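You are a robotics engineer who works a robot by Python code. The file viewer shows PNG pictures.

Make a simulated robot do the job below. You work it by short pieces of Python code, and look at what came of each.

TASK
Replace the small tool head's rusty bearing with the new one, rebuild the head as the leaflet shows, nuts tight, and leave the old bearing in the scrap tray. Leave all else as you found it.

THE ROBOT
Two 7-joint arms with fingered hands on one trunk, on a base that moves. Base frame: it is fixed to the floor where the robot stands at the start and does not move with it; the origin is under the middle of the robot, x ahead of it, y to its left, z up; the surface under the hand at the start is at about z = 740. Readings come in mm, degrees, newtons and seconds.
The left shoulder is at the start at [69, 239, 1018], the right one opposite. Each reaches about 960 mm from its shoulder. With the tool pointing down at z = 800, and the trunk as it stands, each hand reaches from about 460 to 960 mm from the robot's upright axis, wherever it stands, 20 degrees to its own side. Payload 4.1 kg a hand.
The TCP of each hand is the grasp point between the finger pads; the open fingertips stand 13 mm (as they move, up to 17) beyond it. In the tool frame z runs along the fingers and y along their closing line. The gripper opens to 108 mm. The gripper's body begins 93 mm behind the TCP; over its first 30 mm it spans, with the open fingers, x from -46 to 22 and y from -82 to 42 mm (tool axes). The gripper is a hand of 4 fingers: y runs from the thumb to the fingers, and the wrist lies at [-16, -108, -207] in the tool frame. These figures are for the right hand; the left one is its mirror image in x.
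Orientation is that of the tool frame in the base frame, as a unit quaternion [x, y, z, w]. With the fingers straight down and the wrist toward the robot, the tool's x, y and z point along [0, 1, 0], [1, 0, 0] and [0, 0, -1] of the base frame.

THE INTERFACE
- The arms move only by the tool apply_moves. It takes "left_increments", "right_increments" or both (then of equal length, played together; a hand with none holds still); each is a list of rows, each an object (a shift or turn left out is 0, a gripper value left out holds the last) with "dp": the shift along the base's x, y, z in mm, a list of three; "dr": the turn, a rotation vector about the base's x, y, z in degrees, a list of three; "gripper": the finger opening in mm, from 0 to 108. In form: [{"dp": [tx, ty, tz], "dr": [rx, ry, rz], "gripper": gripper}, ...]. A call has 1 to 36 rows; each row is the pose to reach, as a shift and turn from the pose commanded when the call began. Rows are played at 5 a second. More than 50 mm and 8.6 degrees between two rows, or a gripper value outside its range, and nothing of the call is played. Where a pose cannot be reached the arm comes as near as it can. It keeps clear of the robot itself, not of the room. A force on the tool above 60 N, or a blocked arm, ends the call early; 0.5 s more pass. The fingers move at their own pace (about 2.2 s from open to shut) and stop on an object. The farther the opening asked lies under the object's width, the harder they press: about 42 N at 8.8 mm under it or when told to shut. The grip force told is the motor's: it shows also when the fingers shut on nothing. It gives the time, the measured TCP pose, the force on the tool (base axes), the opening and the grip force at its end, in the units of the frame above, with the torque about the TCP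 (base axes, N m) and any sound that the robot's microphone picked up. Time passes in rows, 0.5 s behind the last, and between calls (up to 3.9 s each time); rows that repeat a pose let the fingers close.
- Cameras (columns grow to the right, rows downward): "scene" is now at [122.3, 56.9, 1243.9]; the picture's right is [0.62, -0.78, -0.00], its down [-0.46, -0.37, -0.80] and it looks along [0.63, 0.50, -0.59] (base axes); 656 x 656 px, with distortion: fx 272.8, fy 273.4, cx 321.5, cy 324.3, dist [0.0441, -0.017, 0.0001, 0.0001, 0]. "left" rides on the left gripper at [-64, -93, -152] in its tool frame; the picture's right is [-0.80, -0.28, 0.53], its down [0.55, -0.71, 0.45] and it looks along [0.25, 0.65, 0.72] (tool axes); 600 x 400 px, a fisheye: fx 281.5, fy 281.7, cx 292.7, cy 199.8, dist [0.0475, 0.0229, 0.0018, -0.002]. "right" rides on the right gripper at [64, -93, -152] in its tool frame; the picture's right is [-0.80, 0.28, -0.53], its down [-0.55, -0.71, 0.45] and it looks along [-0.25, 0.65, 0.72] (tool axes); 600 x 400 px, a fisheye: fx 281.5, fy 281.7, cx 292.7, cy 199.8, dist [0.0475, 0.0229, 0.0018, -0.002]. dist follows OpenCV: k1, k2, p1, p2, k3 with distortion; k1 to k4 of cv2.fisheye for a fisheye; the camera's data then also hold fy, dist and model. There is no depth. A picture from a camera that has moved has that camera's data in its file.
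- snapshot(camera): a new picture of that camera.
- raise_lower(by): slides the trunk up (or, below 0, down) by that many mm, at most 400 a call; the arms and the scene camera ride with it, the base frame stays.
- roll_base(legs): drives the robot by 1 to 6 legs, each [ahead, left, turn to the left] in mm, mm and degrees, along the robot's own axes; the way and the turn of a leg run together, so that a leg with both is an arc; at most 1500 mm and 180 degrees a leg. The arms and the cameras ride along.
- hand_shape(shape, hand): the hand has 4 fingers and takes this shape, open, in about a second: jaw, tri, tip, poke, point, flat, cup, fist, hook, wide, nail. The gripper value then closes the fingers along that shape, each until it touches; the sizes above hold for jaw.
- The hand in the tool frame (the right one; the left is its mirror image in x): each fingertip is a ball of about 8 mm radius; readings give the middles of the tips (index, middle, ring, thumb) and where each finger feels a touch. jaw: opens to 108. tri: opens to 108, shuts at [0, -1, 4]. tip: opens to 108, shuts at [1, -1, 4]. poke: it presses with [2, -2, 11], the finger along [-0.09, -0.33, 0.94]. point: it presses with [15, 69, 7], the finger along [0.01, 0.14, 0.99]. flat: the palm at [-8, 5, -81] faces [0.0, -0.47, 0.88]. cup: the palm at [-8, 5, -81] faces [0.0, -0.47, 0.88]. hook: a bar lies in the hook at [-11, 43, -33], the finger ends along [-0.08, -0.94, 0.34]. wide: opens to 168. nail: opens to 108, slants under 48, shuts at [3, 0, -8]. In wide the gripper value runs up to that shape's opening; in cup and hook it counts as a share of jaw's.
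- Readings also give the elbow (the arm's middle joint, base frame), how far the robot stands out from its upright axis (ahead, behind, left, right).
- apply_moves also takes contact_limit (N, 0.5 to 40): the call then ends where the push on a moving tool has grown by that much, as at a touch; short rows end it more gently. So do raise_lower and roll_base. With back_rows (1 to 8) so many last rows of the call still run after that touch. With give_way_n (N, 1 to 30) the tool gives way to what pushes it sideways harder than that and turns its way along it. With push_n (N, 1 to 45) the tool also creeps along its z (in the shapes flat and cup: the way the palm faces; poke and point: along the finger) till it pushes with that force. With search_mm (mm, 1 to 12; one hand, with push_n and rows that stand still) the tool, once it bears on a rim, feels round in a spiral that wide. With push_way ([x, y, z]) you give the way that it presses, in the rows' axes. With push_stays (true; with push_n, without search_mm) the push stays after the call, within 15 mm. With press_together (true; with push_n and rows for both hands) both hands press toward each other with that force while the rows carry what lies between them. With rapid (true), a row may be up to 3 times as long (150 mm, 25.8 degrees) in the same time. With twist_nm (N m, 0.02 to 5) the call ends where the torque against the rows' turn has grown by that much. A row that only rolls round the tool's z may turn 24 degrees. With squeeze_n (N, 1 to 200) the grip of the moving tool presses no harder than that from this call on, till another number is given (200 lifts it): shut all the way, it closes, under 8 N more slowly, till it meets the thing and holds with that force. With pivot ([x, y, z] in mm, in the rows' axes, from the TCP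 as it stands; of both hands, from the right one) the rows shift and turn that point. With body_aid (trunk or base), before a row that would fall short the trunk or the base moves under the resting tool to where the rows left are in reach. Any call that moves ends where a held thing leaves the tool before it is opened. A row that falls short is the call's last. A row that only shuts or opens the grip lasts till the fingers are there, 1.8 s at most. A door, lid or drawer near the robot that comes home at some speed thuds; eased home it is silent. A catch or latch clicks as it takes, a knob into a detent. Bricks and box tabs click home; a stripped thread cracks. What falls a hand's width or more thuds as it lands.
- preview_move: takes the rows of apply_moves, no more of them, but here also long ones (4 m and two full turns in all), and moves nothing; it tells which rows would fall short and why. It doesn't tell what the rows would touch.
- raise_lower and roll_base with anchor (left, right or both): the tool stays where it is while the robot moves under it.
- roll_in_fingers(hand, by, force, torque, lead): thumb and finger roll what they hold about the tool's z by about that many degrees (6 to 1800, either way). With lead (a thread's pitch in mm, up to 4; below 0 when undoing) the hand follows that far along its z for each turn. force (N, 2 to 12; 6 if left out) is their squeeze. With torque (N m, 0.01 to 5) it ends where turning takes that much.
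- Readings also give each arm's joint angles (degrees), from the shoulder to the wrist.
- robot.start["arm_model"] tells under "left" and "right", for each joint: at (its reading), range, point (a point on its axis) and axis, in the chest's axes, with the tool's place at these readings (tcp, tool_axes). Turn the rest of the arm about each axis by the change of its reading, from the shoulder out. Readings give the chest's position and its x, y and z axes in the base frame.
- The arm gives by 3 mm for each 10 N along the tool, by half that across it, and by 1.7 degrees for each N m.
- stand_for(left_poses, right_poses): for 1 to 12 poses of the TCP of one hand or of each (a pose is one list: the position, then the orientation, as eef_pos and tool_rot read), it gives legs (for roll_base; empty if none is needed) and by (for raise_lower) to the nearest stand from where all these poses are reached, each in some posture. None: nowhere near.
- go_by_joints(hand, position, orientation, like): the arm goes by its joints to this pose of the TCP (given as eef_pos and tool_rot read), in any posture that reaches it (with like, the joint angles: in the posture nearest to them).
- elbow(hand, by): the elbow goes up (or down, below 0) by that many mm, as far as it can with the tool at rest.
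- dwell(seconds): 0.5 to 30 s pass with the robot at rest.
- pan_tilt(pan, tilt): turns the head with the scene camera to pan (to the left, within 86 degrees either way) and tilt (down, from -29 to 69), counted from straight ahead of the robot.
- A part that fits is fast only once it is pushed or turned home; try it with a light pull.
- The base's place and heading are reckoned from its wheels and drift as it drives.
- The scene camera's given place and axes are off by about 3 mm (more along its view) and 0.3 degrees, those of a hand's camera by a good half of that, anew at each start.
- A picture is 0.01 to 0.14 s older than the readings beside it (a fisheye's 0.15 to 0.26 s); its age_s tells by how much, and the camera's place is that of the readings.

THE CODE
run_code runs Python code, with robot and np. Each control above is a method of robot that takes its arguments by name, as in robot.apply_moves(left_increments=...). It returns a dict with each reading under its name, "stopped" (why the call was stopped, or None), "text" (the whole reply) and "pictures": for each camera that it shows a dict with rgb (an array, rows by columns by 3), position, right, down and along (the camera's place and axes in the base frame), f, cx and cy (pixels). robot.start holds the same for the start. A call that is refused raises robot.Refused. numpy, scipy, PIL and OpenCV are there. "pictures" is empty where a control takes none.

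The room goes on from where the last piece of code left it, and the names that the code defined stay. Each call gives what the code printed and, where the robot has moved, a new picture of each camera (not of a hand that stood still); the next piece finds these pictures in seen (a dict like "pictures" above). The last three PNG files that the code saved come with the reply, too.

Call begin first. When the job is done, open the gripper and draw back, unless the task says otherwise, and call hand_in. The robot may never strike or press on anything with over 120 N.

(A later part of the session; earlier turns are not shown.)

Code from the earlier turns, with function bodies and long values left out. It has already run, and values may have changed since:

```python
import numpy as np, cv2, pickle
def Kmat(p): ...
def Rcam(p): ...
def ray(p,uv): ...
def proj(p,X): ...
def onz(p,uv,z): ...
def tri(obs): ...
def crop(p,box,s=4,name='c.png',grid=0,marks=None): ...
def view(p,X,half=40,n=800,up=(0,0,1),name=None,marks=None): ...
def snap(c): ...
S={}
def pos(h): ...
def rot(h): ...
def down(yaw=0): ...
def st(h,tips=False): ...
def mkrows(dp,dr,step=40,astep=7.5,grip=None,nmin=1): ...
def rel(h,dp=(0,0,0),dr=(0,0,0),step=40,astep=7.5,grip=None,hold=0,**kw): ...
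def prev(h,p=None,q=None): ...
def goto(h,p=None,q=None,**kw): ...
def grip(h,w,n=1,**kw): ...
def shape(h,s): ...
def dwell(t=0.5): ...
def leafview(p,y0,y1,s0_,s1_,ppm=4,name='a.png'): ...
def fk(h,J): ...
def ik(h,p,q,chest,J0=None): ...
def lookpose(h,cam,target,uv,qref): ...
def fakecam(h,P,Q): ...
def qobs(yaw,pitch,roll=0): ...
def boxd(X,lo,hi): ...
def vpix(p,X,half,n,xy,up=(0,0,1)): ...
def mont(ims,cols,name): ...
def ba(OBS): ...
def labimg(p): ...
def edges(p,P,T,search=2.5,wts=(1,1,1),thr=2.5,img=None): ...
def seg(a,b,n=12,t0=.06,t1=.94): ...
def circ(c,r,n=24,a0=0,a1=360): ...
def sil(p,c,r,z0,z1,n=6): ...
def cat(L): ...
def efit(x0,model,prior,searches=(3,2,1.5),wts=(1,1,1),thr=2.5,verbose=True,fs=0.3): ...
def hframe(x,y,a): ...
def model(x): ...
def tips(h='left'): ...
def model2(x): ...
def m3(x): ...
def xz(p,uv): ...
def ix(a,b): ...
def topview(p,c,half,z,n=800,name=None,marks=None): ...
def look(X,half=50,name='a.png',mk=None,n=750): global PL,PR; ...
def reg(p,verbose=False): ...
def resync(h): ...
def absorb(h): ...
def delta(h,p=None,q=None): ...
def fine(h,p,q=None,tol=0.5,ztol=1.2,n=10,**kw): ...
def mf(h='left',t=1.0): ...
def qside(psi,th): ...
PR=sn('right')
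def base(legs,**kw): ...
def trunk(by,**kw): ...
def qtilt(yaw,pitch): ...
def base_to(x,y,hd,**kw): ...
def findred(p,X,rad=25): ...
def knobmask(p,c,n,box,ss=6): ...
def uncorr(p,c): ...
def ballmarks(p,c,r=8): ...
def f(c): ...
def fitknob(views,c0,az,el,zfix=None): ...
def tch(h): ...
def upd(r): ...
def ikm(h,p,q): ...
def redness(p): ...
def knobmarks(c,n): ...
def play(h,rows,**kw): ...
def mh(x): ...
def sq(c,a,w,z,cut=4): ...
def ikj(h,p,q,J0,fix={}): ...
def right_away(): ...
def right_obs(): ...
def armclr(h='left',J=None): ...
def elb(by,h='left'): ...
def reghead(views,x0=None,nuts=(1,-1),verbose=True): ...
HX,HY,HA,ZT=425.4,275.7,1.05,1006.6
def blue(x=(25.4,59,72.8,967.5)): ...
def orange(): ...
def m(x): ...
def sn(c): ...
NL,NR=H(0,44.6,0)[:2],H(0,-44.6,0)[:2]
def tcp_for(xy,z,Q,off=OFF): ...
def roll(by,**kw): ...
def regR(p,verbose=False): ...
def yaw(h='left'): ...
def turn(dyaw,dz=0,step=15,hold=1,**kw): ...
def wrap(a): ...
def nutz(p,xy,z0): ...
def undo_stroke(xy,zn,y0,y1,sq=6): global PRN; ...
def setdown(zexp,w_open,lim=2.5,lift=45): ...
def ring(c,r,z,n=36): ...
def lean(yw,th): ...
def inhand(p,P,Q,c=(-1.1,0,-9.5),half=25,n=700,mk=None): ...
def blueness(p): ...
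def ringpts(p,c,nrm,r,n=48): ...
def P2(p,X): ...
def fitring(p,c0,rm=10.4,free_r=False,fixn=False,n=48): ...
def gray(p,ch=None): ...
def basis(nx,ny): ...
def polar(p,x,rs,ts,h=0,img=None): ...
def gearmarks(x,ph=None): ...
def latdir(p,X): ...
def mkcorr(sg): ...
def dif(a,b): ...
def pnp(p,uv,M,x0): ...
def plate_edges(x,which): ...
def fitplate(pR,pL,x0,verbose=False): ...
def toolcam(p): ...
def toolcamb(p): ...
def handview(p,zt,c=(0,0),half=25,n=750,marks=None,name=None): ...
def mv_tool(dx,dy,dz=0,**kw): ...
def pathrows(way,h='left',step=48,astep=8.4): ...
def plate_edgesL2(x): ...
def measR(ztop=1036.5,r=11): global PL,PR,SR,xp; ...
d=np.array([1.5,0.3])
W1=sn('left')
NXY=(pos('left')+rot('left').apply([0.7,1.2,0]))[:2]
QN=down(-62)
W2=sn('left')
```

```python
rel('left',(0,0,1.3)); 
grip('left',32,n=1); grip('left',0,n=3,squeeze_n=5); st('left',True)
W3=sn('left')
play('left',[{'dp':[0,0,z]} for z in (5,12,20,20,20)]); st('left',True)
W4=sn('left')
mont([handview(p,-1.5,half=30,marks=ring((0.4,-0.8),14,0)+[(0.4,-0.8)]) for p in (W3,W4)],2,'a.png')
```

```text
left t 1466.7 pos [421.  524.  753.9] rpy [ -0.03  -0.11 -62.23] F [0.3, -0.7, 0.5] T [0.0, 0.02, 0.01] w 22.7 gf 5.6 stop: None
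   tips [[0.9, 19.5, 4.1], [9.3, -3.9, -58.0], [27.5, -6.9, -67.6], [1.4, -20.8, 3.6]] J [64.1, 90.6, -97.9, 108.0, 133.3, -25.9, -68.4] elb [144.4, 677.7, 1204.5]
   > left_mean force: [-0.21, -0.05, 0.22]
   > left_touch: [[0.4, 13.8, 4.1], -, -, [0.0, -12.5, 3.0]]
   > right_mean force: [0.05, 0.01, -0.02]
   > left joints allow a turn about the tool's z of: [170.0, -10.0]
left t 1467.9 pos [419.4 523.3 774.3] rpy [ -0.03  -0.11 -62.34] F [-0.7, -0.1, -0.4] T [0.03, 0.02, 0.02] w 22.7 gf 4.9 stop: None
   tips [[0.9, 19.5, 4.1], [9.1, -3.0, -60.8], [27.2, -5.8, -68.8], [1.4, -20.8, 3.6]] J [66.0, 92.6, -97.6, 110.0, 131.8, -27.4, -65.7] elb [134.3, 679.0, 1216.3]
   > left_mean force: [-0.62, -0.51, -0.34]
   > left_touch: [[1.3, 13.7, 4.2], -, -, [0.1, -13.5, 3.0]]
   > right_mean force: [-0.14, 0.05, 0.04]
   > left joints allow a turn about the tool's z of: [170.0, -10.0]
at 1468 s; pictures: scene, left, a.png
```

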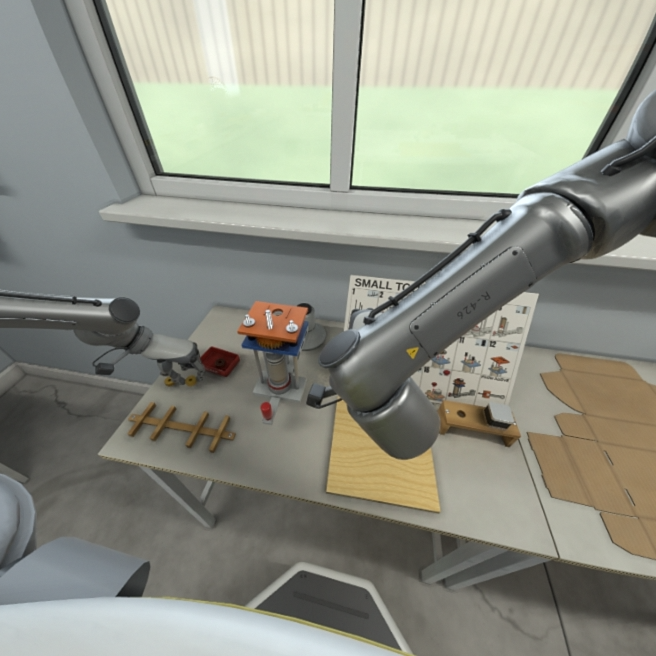

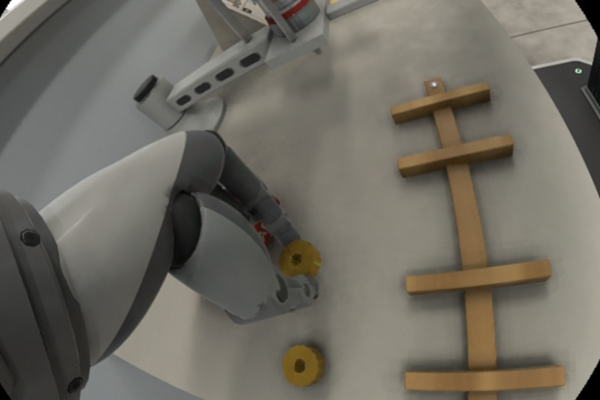

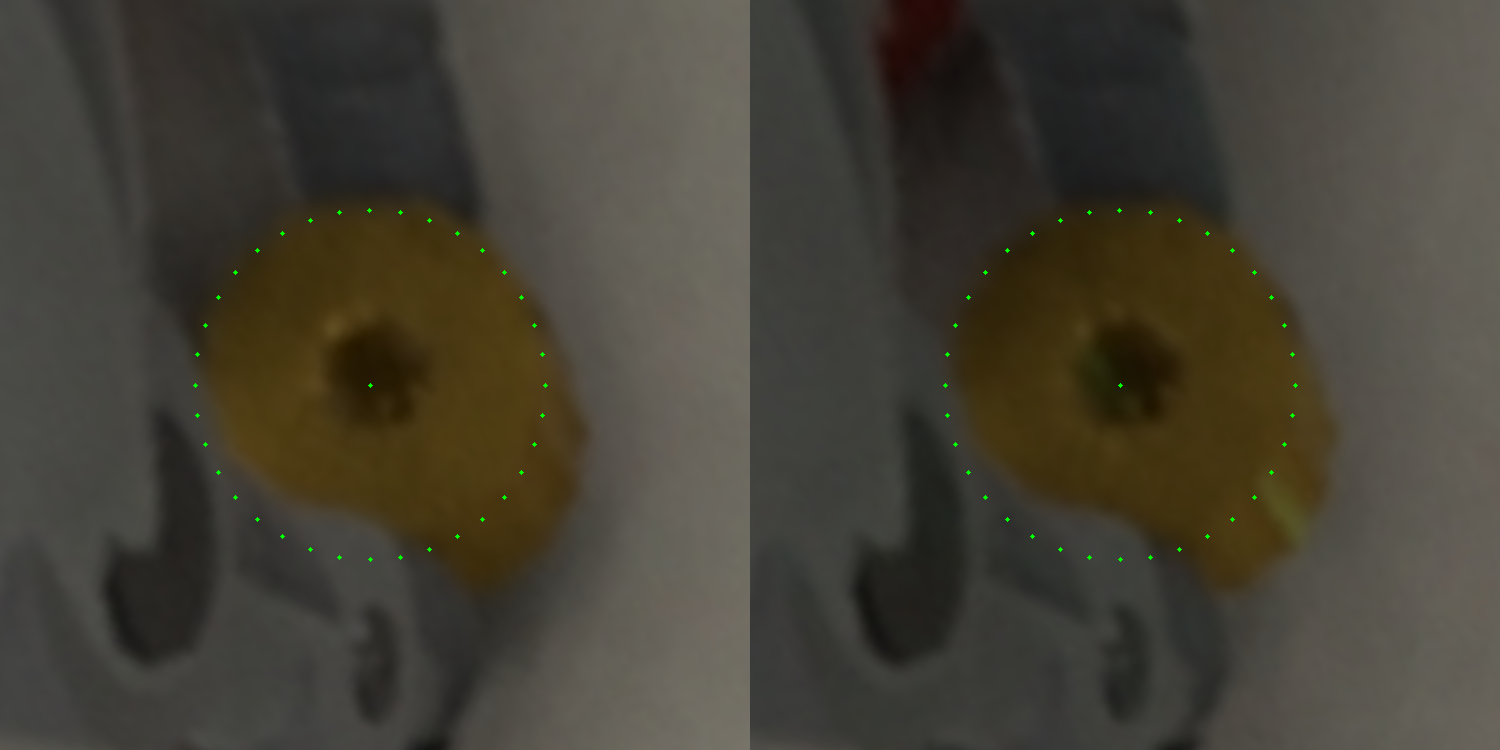

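```python
QS=down(-118)
xyL2=NL+np.array([-0.3,-1.0])
TN=tcp_for(xyL2,1049.5,QS,np.array([-0.1,0.1,0]))
play('left',pathrows([((420,523,830),-62),((425,470,990),-95),((425,400,1080),-112),((TN[0],TN[1],1075),-118),((TN[0],TN[1],1060),-118,8),(TN,-118,5),(TN,-118),(TN,-118)])); st('left',True)
look(np.array([*NL,1036.]),half=28)
print(latdir(PR,NL),latdir(PL,NL))
```

```text
left t 1472.0 pos [ 425.   320.4 1049.3] rpy [   0.08    0.14 -117.77] F [-0.2, 0.5, -0.3] T [0.01, 0.02, -0.01] w 21.0 gf 5.1 stop: None
   tips [[0.9, 19.5, 4.1], [9.1, -3.0, -60.8], [27.2, -5.8, -68.8], [1.4, -20.8, 3.6]] J [94.7, 80.7, -79.1, 114.1, 142.8, -74.2, -69.8] elb [218.2, 620.1, 1291.8]
   > left_mean force: [0.25, 0.21, -0.78]
   > left_touch: [[0.6, 14.2, 4.4], -, -, [0.3, -13.2, 4.0]]
   > right_mean force: [0.05, 0.1, 0.22]
   > left joints allow a turn about the tool's z of: [140.0, -80.0]
[ 0.74 -0.68] [-0.99 -0.14]
at 1472 s; pictures: scene, left, a.png
```

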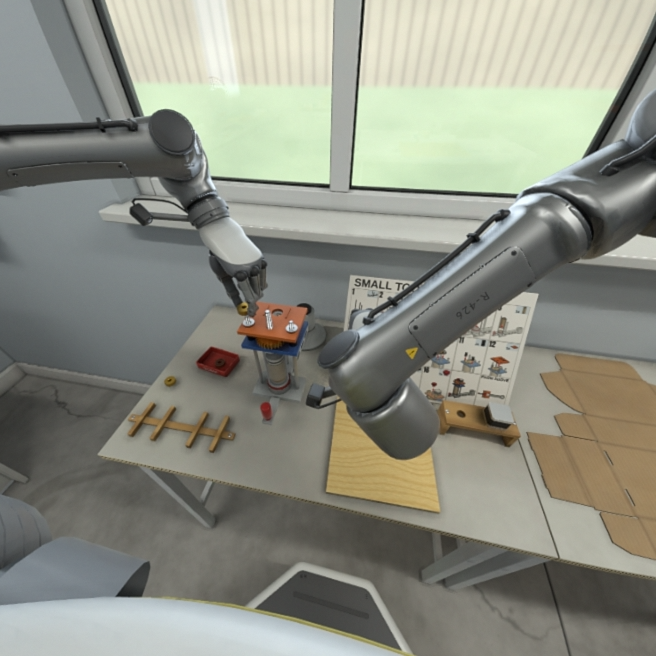

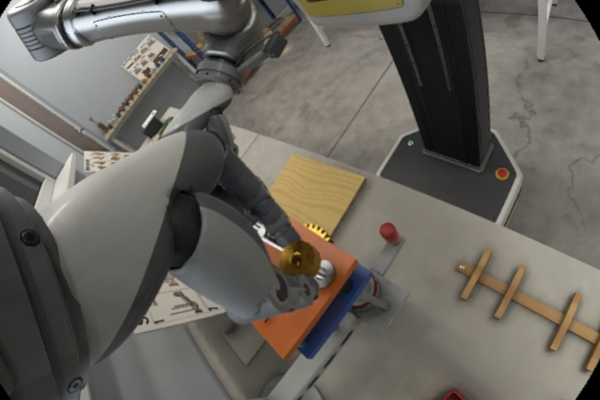

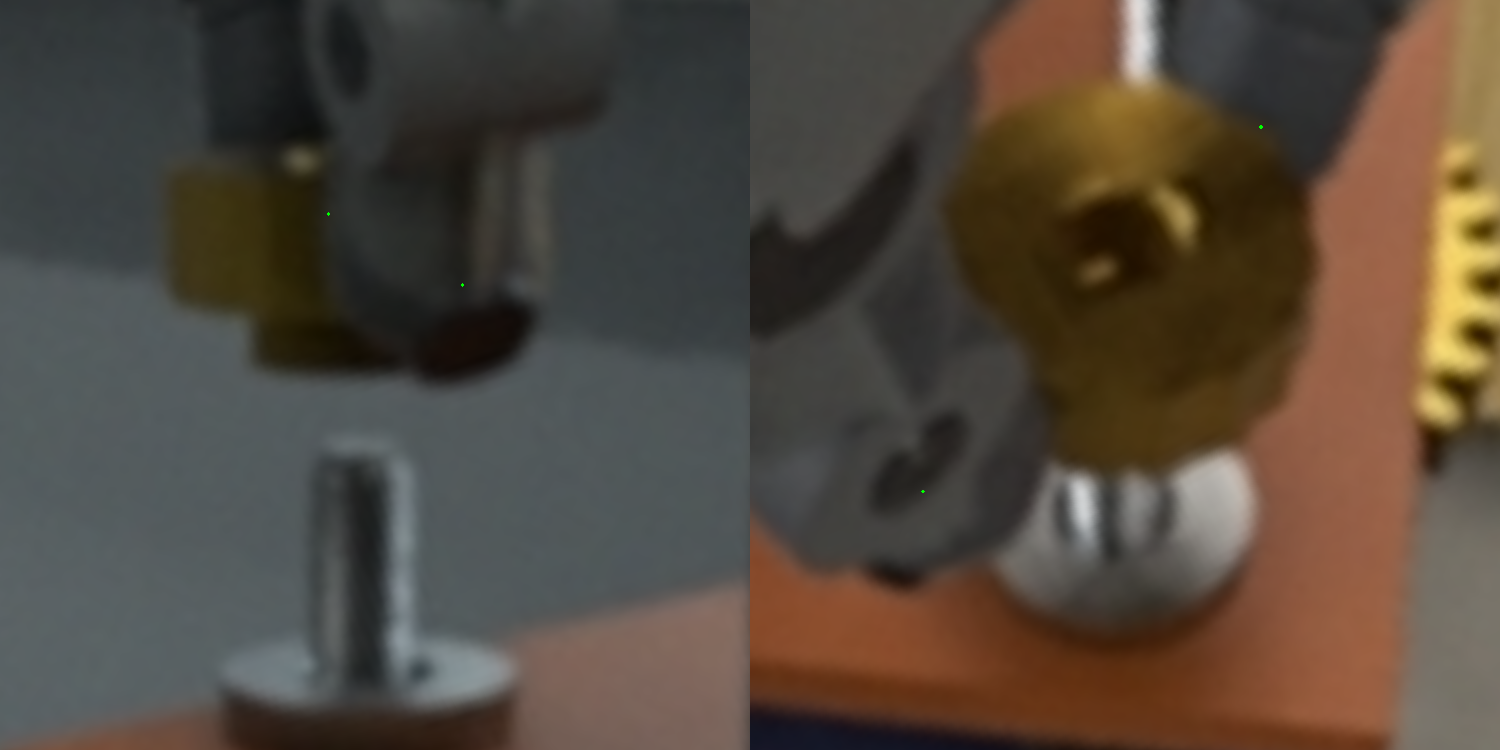

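```python
rel('left',(1.1,0.5,-3.5),hold=2); st('left')
look(np.array([*NL,1036.]),half=28)
```

```text
left t 1473.1 pos [ 425.6  320.  1047.6] rpy [   0.08    0.14 -117.77] F [-0.1, 0.5, -0.7] T [0.0, 0.02, 0.0] w 21.0 gf 5.4 stop: None
   > left_mean force: [-0.27, -0.37, -0.72]
   > left_touch: [[1.0, 12.7, 4.2], -, -, [-0.2, -13.1, 2.4]]
   > right_mean force: [-0.12, 0.2, -0.18]
   > left joints allow a turn about the tool's z of: [140.0, -80.0]
at 1473 s; pictures: scene, left, a.png
```

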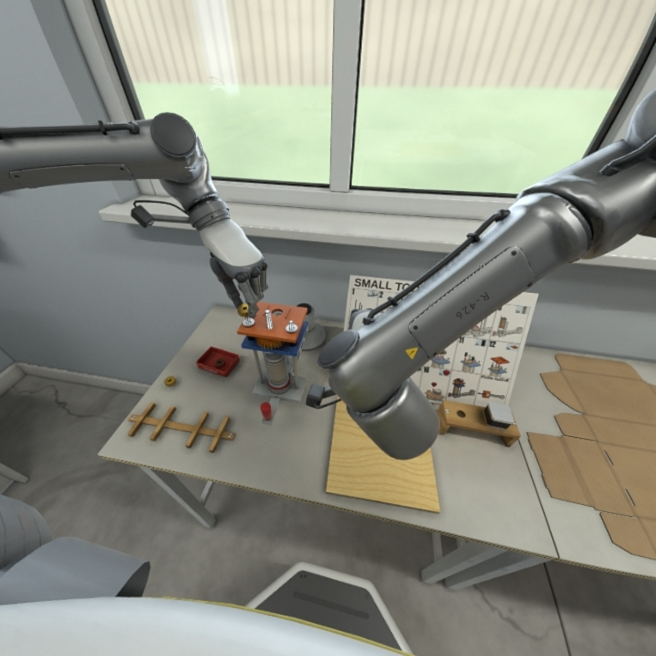

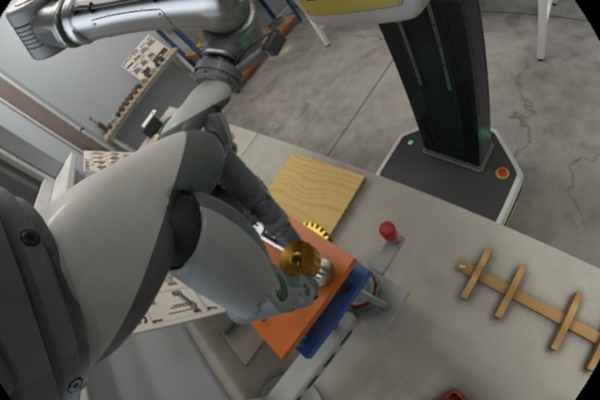

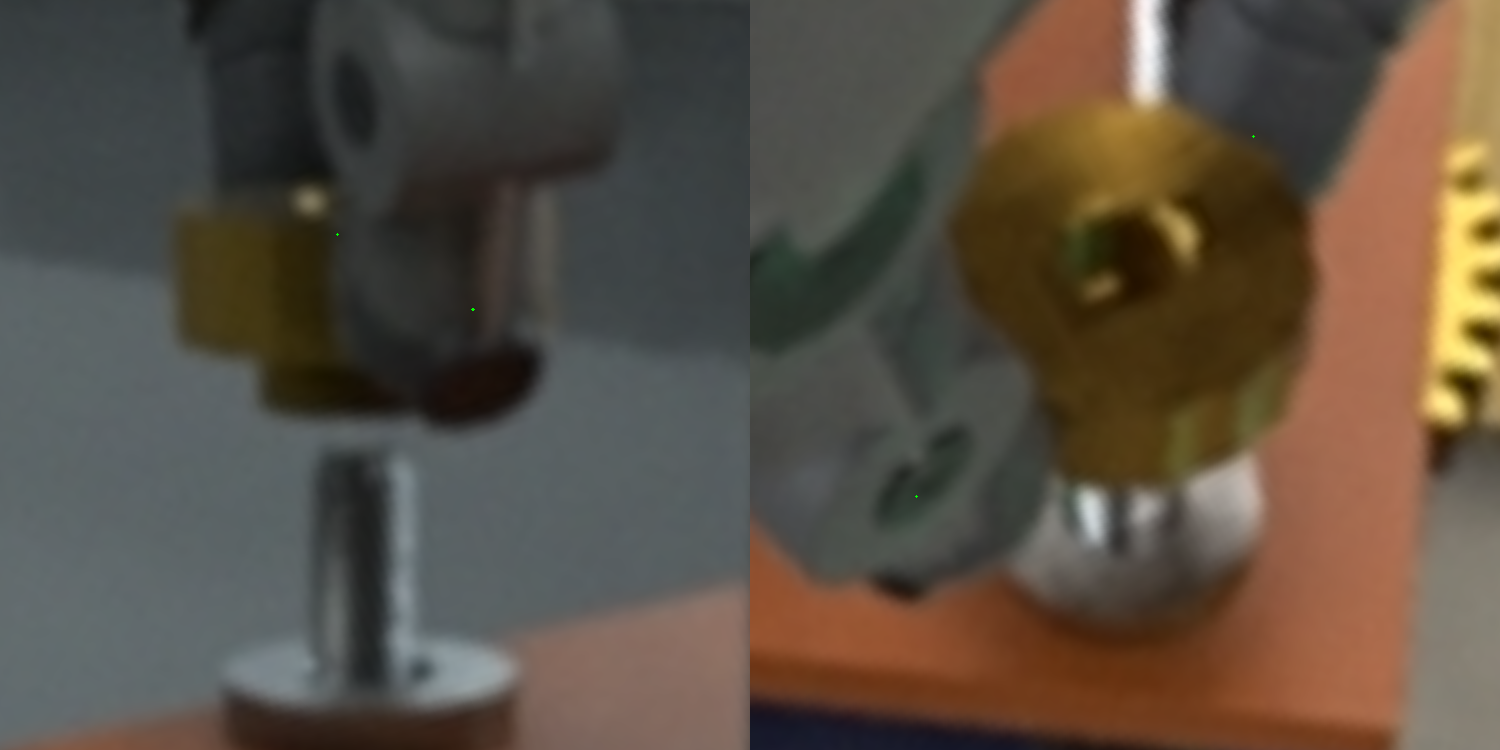

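```python
play('left',[{'dp':[0.3,0,-z]} for z in (1,2,3,4.5,6,8,10,12,14,15.5,17,18.5,20)],contact_limit=3); st('left',True); print(mf())
look(np.array([*NL,1025.]),half=28)
import dis
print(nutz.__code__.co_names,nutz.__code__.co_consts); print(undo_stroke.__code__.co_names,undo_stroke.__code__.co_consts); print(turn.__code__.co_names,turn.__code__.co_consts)
```

```text
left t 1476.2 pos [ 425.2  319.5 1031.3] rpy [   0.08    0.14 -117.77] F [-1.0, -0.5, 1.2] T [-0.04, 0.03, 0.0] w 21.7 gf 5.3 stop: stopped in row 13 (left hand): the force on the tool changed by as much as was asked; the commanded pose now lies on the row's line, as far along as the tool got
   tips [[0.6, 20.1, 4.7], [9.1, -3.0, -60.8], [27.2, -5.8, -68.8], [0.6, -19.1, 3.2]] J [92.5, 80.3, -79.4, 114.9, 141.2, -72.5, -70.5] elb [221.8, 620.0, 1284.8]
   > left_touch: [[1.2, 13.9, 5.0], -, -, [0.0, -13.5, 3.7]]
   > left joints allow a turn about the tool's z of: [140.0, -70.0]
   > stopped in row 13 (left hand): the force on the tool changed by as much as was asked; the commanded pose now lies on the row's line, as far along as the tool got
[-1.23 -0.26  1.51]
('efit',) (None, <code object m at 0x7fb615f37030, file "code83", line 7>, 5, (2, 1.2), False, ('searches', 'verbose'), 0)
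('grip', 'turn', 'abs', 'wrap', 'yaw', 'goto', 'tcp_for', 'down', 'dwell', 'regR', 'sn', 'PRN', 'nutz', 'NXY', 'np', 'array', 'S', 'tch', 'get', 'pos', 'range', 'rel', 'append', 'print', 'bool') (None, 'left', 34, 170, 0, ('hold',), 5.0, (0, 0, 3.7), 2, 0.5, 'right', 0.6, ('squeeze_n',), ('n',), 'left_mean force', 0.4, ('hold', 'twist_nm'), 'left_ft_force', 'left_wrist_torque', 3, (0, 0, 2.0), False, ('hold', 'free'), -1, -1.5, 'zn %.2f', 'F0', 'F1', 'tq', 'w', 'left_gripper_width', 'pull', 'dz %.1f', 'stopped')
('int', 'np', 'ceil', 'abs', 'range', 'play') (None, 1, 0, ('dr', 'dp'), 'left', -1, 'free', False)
at 1477 s; pictures: scene, left, a.png
```

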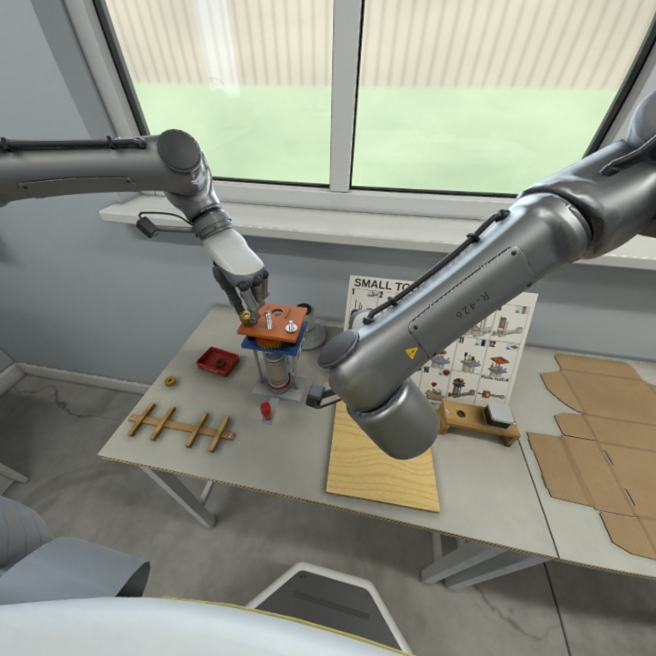

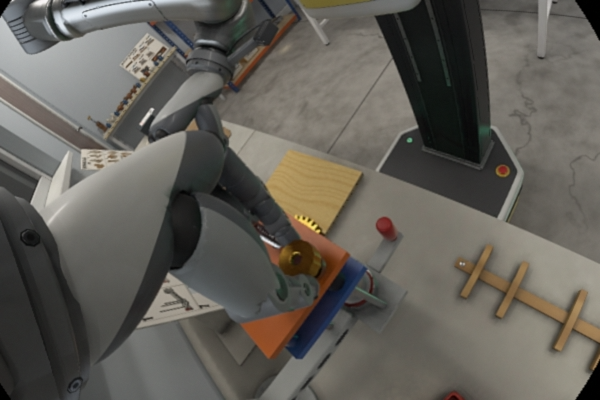

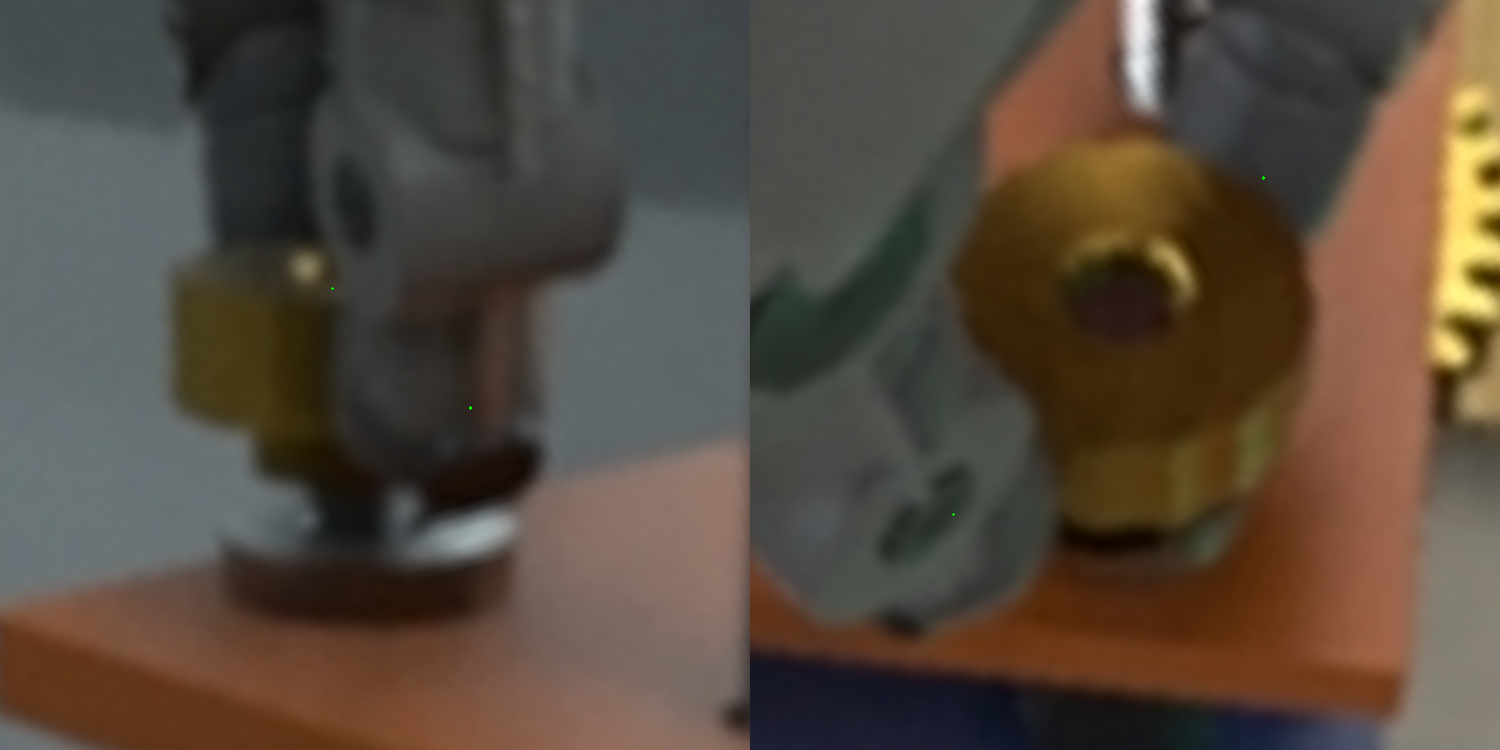

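```python
def tq(): return np.array(S['left_wrist_torque'])
r=turn(-110,dz=-0.6,step=12,hold=2,twist_nm=0.15); st('left',True); print(yaw('left') if callable(yaw) else '', tq())
grip('left',36,n=2); dwell(0.5)
PRN=regR(sn('right')); print(nutz(PRN,NL,1032))
look(np.array([*NL,1022.]),half=28)
```

```text
left t 1480.1 pos [ 425.2  320.9 1030.9] rpy [  0.19   0.17 132.2 ] F [-2.5, -1.1, -1.0] T [0.05, 0.0, 0.03] w 21.5 gf 5.4 stop: None
   tips [[0.6, 20.1, 4.7], [9.1, -3.0, -60.8], [27.2, -5.8, -68.8], [0.6, -19.1, 3.2]] J [106.1, 60.2, -91.3, 118.1, 126.3, -109.1, -151.8] elb [310.8, 512.3, 1326.5]
   > left_mean force: [-2.25, -0.52, -0.52]
   > left_touch: [[0.4, 14.1, 5.2], -, -, [0.8, -12.5, 2.9]]
   > right_mean force: [0.33, 0.37, 0.09]
   > left joints allow a turn about the tool's z of: [30.0, -170.0]
132.19847882275278 [0.05 0.   0.03]
1032.2515385353709
at 1482 s; pictures: scene, left, a.png
```

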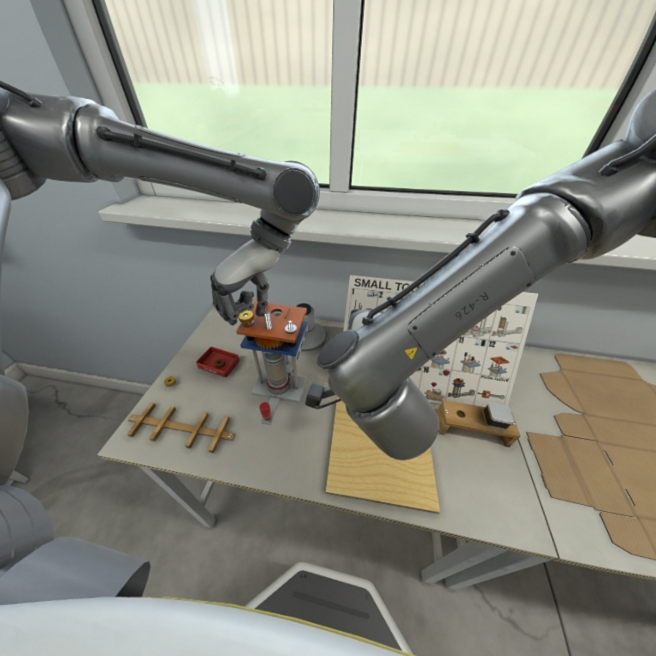

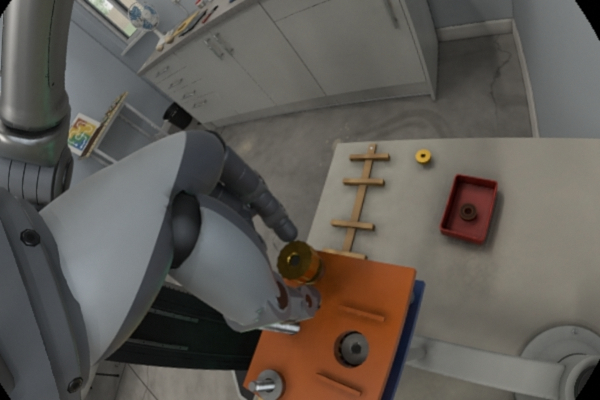

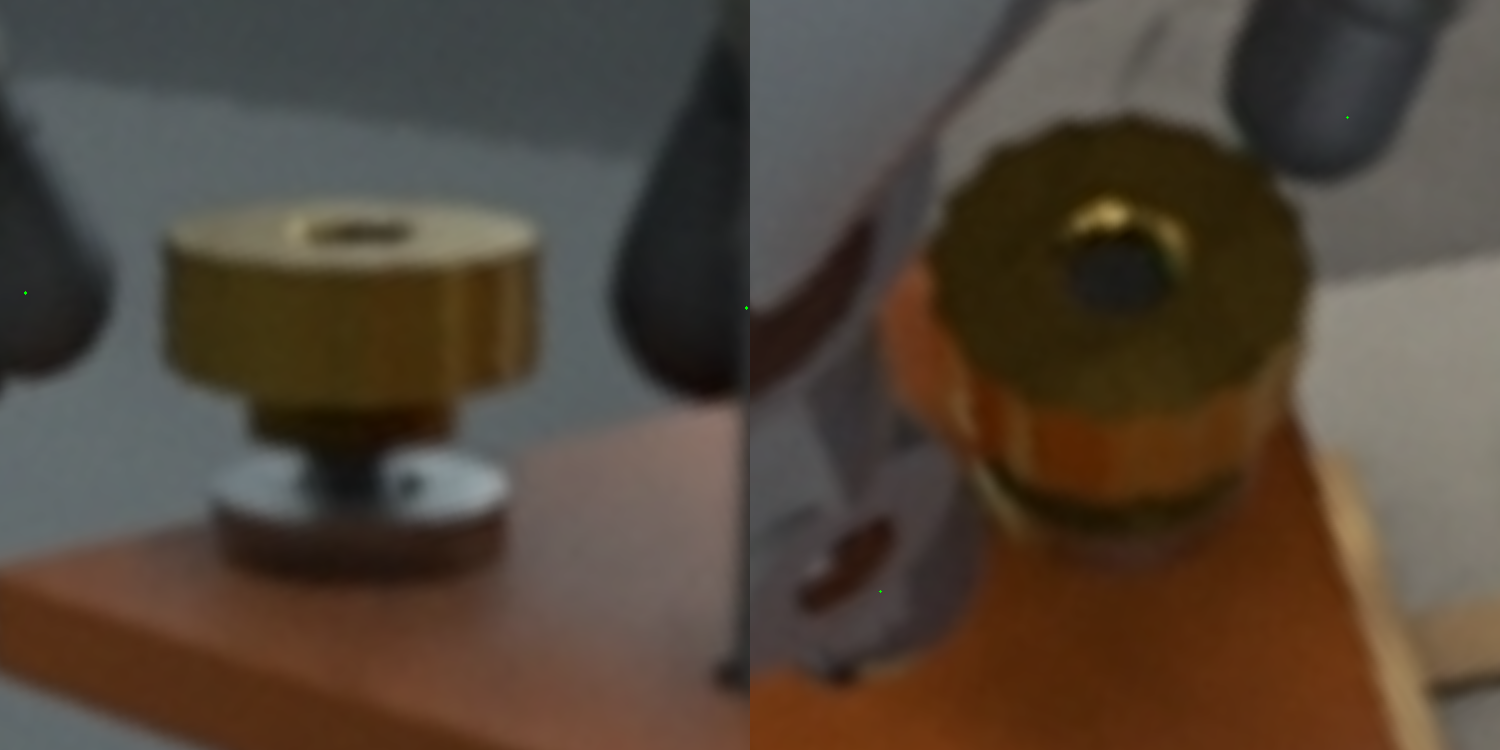

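```python
def spin(dyaw,dp,step=12,hold=1,**kw):
    n=int(np.ceil(abs(dyaw)/step))
    rows=[{'dp':[float(v*k/n) for v in dp],'dr':[0,0,float(dyaw*k/n)]} for k in range(1,n+1)]
    rows+= [rows[-1]]*hold
    return play('left',rows,**kw)
def wrap180(a): return (a+180)%360-180
def do_stroke(stud,xy,zn,drift,y0=-118,dy=-110,sq=6,tw=0.12,step=12):
    global PRN
    back=wrap180(y0-yaw('left'))
    if abs(back)>20: turn(back,step=20,hold=0)
    goto('left',np.array([xy[0],xy[1],zn-1.6]),down(y0))
    grip('left',0,n=2,squeeze_n=sq); F0=np.array(S['left_mean force']); t0=tch('left')
    r=spin(dy,(drift[0],drift[1],-0.5*abs(dy)/110),step=step,hold=2,twist_nm=tw)
    stp=S['stopped']; F1=np.array(S['left_ft_force']); T=tq(); yw=yaw('left'); w=S['left_gripper_width']
    grip('left',36,n=2); 
    if abs(wrap180(yw-(y0+dy)))>10: turn(wrap180(y0+dy-yw),step=20,hold=1)
    PRN=regR(sn('right')); z=nutz(PRN,stud,zn-0.4)
    print('z %.2f'%z,'yaw %.0f'%yw,'F0',F0,'F1',F1,'Tz %.2f'%T[2],'w',w,'touch z',[t[2] for t in t0],'STOP' if stp else '')
    return z,stp
zn=1032.25
for i in range(4):
    zn,stp=do_stroke(NL,(425.0,319.5),zn,(-1.0,0.6))
    if stp: break
look(np.array([*NL,1022.]),half=28)
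```

```text
z 1031.85 yaw 132 F0 [ 0.24 -0.13  0.22] F1 [-2.  -0.8 -0.4] Tz 0.08 w 23.1 touch z [5.2, 2.5] 
z 1031.17 yaw 132 F0 [0.54 0.4  0.28] F1 [1.5 0.1 0.7] Tz 0.00 w 20.9 touch z [4.4, 3.7] 
z 1030.77 yaw 132 F0 [-0.4  -0.17  0.17] F1 [2.1 0.2 0. ] Tz 0.00 w 21.9 touch z [4.2, 3.2] 
z 1030.45 yaw 132 F0 [-0.31 -0.25  0.13] F1 [-0.8 -0.6  0. ] Tz 0.01 w 20.1 touch z [3.7, 2.5]
at 1516 s; pictures: scene, a.png
```

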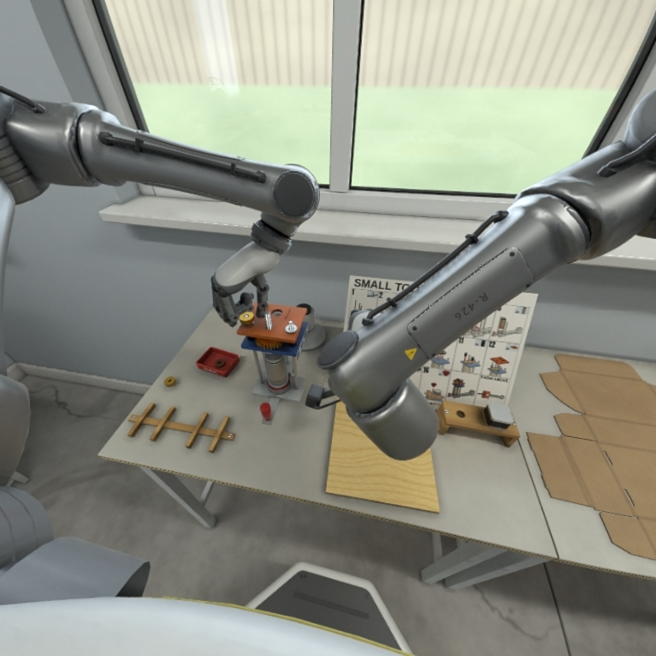

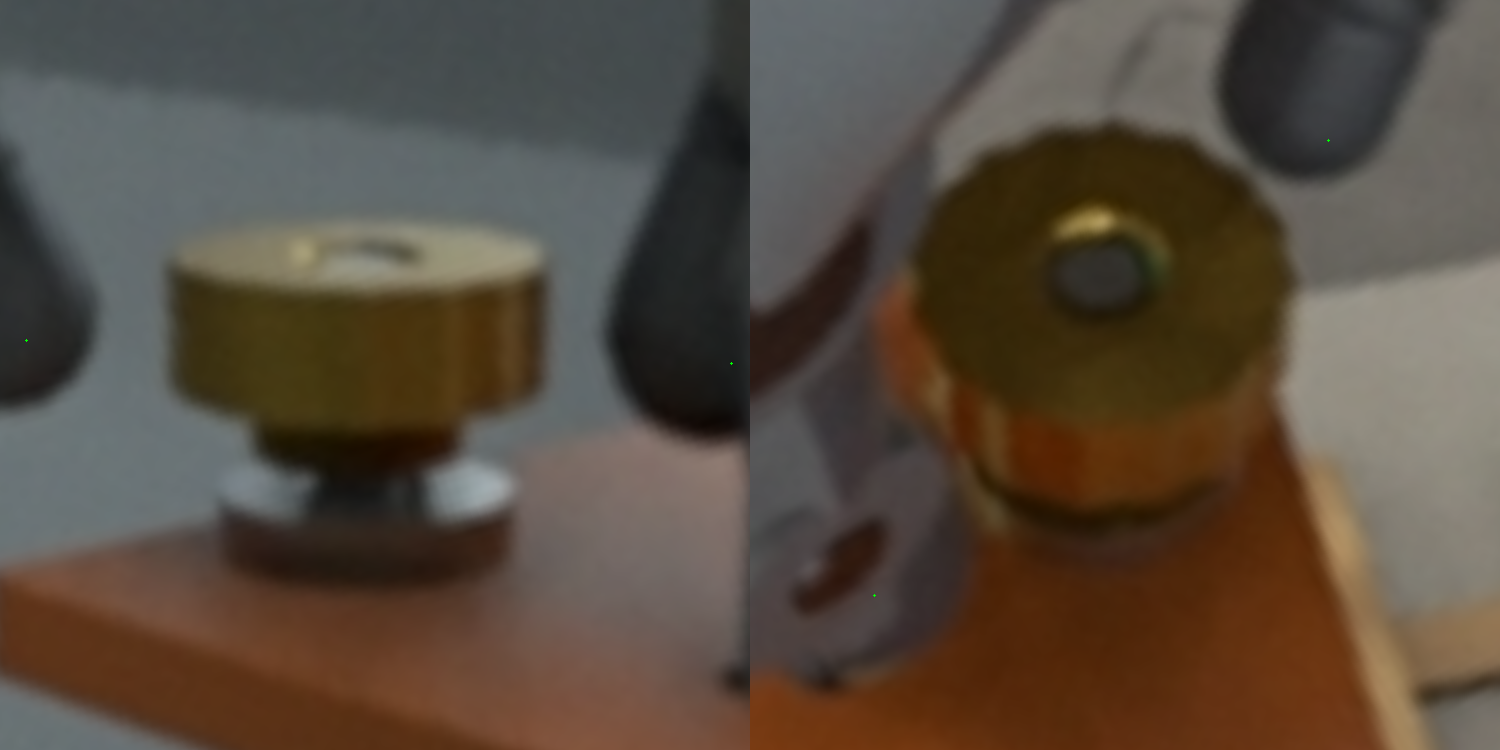

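```python
for i in range(12):
    z_,stp=do_stroke(NL,(425.0,319.5),zn,(-0.7,0.4))
    dz=zn-z_; zn=z_
    if stp or (zn<1027.3 and dz<0.12): break
look(np.array([*NL,1020.]),half=28)
```

```text
z 1030.05 yaw 132 F0 [ 0.08 -0.16  0.11] F1 [-0.3 -1.4  0. ] Tz 0.00 w 23.4 touch z [4.1, 2.9] 
z 1029.66 yaw 132 F0 [ 0.04 -0.58  0.26] F1 [-1.6 -0.3 -0.6] Tz 0.04 w 23.0 touch z [2.9, 2.1] 
z 1029.41 yaw 132 F0 [-0.55 -0.5   0.19] F1 [-2.2 -0.9  0. ] Tz 0.06 w 23.9 touch z [4.0, 2.7] 
z 1028.65 yaw 132 F0 [-0.01 -0.01  0.  ] F1 [-1.8  0.4  0. ] Tz -0.01 w 22.5 touch z [3.5, 3.3] 
z 1028.51 yaw 132 F0 [-0.36 -0.3   0.15] F1 [-2.5  0.4  0.1] Tz 0.02 w 22.6 touch z [4.4, 3.3] 
z 1028.51 yaw 132 F0 [-0.35 -0.38  0.01] F1 [-2.1  0.4  1.7] Tz 0.02 w 23.0 touch z [4.1, 3.0] 
z 1028.11 yaw 132 F0 [-0.03 -0.39  0.04] F1 [-1.9  0.1  0.8] Tz 0.00 w 22.6 touch z [3.3, 3.0] 
z 1027.22 yaw 132 F0 [ 0.1   0.08 -0.18] F1 [-1.8  0.6  0.8] Tz 0.06 w 22.4 touch z [4.0, 2.8] 
z 1026.86 yaw 132 F0 [ 0.1  -0.21  0.31] F1 [-3.3 -0.6  0.4] Tz 0.12 w 23.3 touch z [3.9, 3.8] 
z 1026.71 yaw 132 F0 [ 0.6  -0.25 -0.05] F1 [-6.7 -1.5  0.1] Tz 0.11 w 21.1 touch z [4.9, 2.6] 
z 1026.57 yaw 132 F0 [ 0.15 -0.36  0.02] F1 [-5.8 -1.7  0.1] Tz 0.09 w 22.9 touch z [4.4, 3.3] 
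z 1026.49 yaw 132 F0 [ 0.12 -0.19 -0.19] F1 [-3.5  0.7  0.1] Tz 0.01 w 23.8 touch z [4.0, 3.2]
at 1617 s; pictures: scene, left, a.png
```

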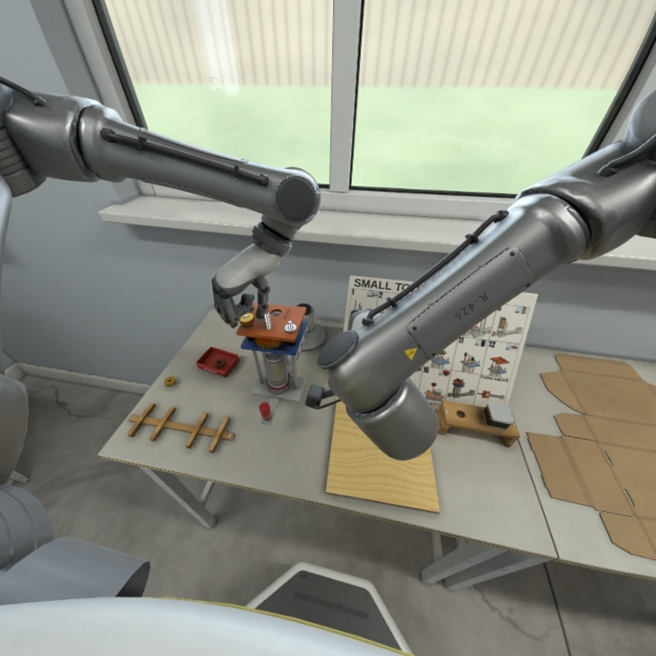

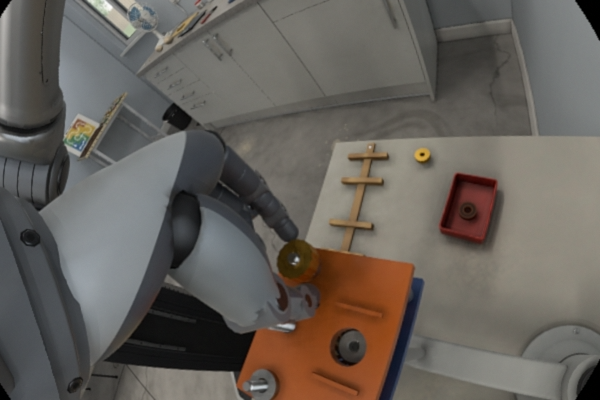

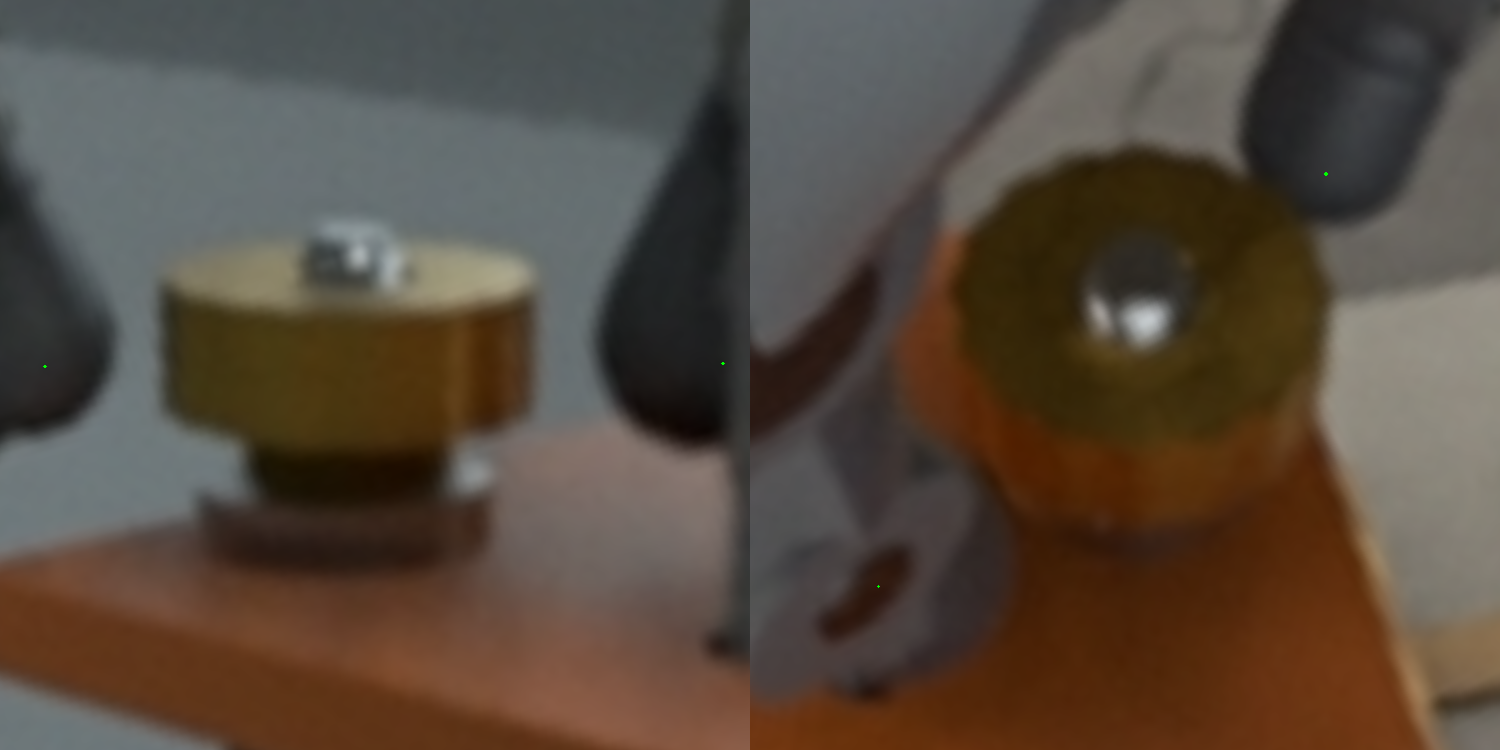

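```python
def tighten(xy,zn,sq,y0=-135,n=8,dstep=5,tmax=0.3):
    back=wrap180(y0-yaw('left'))
    if abs(back)>20: turn(back,step=20,hold=0)
    fine('left',np.array([xy[0],xy[1],zn-1.6]),down(y0),tol=0.6,n=4)
    grip('left',0,n=3,squeeze_n=sq); st('left',True)
    pics=[sn('left')]
    for k in range(n):
        spin(-dstep,(0,0,0),hold=2)
        T=tq(); print('yaw %.1f'%yaw('left'),'Tz %.2f'%T[2],'T',T,'F',S['left_mean force'],'w',S['left_gripper_width'],'gf',S['left_gripper_force'],tch('left'))
        if T[2]>tmax: break
    pics.append(sn('left'))
    return pics
pics=tighten((424.8,319.7),1026.6,14)
mont([topview(p,NL,20,1026.8,n=750) for p in pics],2,'a.png')
```

```text
left t 1620.7 pos [ 425.3  319.3 1024.5] rpy [  -0.21   -0.09 -134.92] F [0.5, -2.1, -0.3] T [-0.03, -0.02, 0.07] w 20.7 gf 13.6 stop: None
   tips [[-1.4, 18.6, 5.4], [8.6, -4.2, -62.4], [27.5, -6.3, -69.2], [0.4, -19.5, 3.9]] J [109.9, 73.2, -103.1, 108.9, 150.5, -75.9, -93.8] elb [248.0, 576.4, 1338.4]
   > left_mean force: [0.58, -0.91, 0.1]
   > left_touch: [[-2.4, 14.0, 5.3], -, -, [1.7, -12.8, 2.9]]
   > right_mean force: [-0.19, 0.04, 0.0]
   > left joints allow a turn about the tool's z of: [120.0, -80.0]
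yaw -139.7 Tz 0.02 T [ 0.02 -0.02  0.02] F [1.44, -0.52, 0.5] w 19.5 gf 14.2 [[-0.9, 12.1, 3.9], [1.2, -14.0, 3.4]]
yaw -144.7 Tz 0.11 T [-0.03 -0.04  0.11] F [0.86, -1.45, -0.02] w 19.1 gf 14.0 [[-0.9, 13.7, 4.9], [0.0, -13.3, 2.8]]
yaw -149.7 Tz 0.06 T [0.01 0.01 0.06] F [1.88, -1.97, 0.17] w 19.6 gf 14.0 [[-1.0, 13.6, 4.7], [-1.2, -14.5, 3.0]]
yaw -154.6 Tz 0.07 T [0.02 0.02 0.07] F [2.01, -3.2, -0.07] w 19.3 gf 14.2 [[-0.8, 13.7, 4.2], [-1.0, -12.2, 2.8]]
yaw -159.8 Tz 0.03 T [-0.04  0.02  0.03] F [0.99, -3.51, 0.08] w 19.2 gf 14.5 [[-0.6, 13.8, 5.0], [-1.3, -13.4, 2.4]]
yaw -164.6 Tz 0.09 T [-0.01  0.06  0.09] F [0.76, -3.52, -0.19] w 18.8 gf 14.0 [[-2.4, 13.6, 5.7], [-0.3, -12.9, 2.4]]
yaw -169.9 Tz 0.01 T [-0.03  0.01  0.01] F [0.24, -3.68, 0.13] w 18.8 gf 13.7 [[-1.1, 13.4, 4.6], [-0.7, -12.7, 3.7]]
yaw -175.1 Tz 0.07 T [-0.01  0.05  0.07] F [-1.08, -3.24, -0.13] w 19.8 gf 14.4 [[-1.8, 13.3, 4.4], [-0.4, -13.5, 2.5]]
at 1630 s; pictures: scene, left, a.png
```

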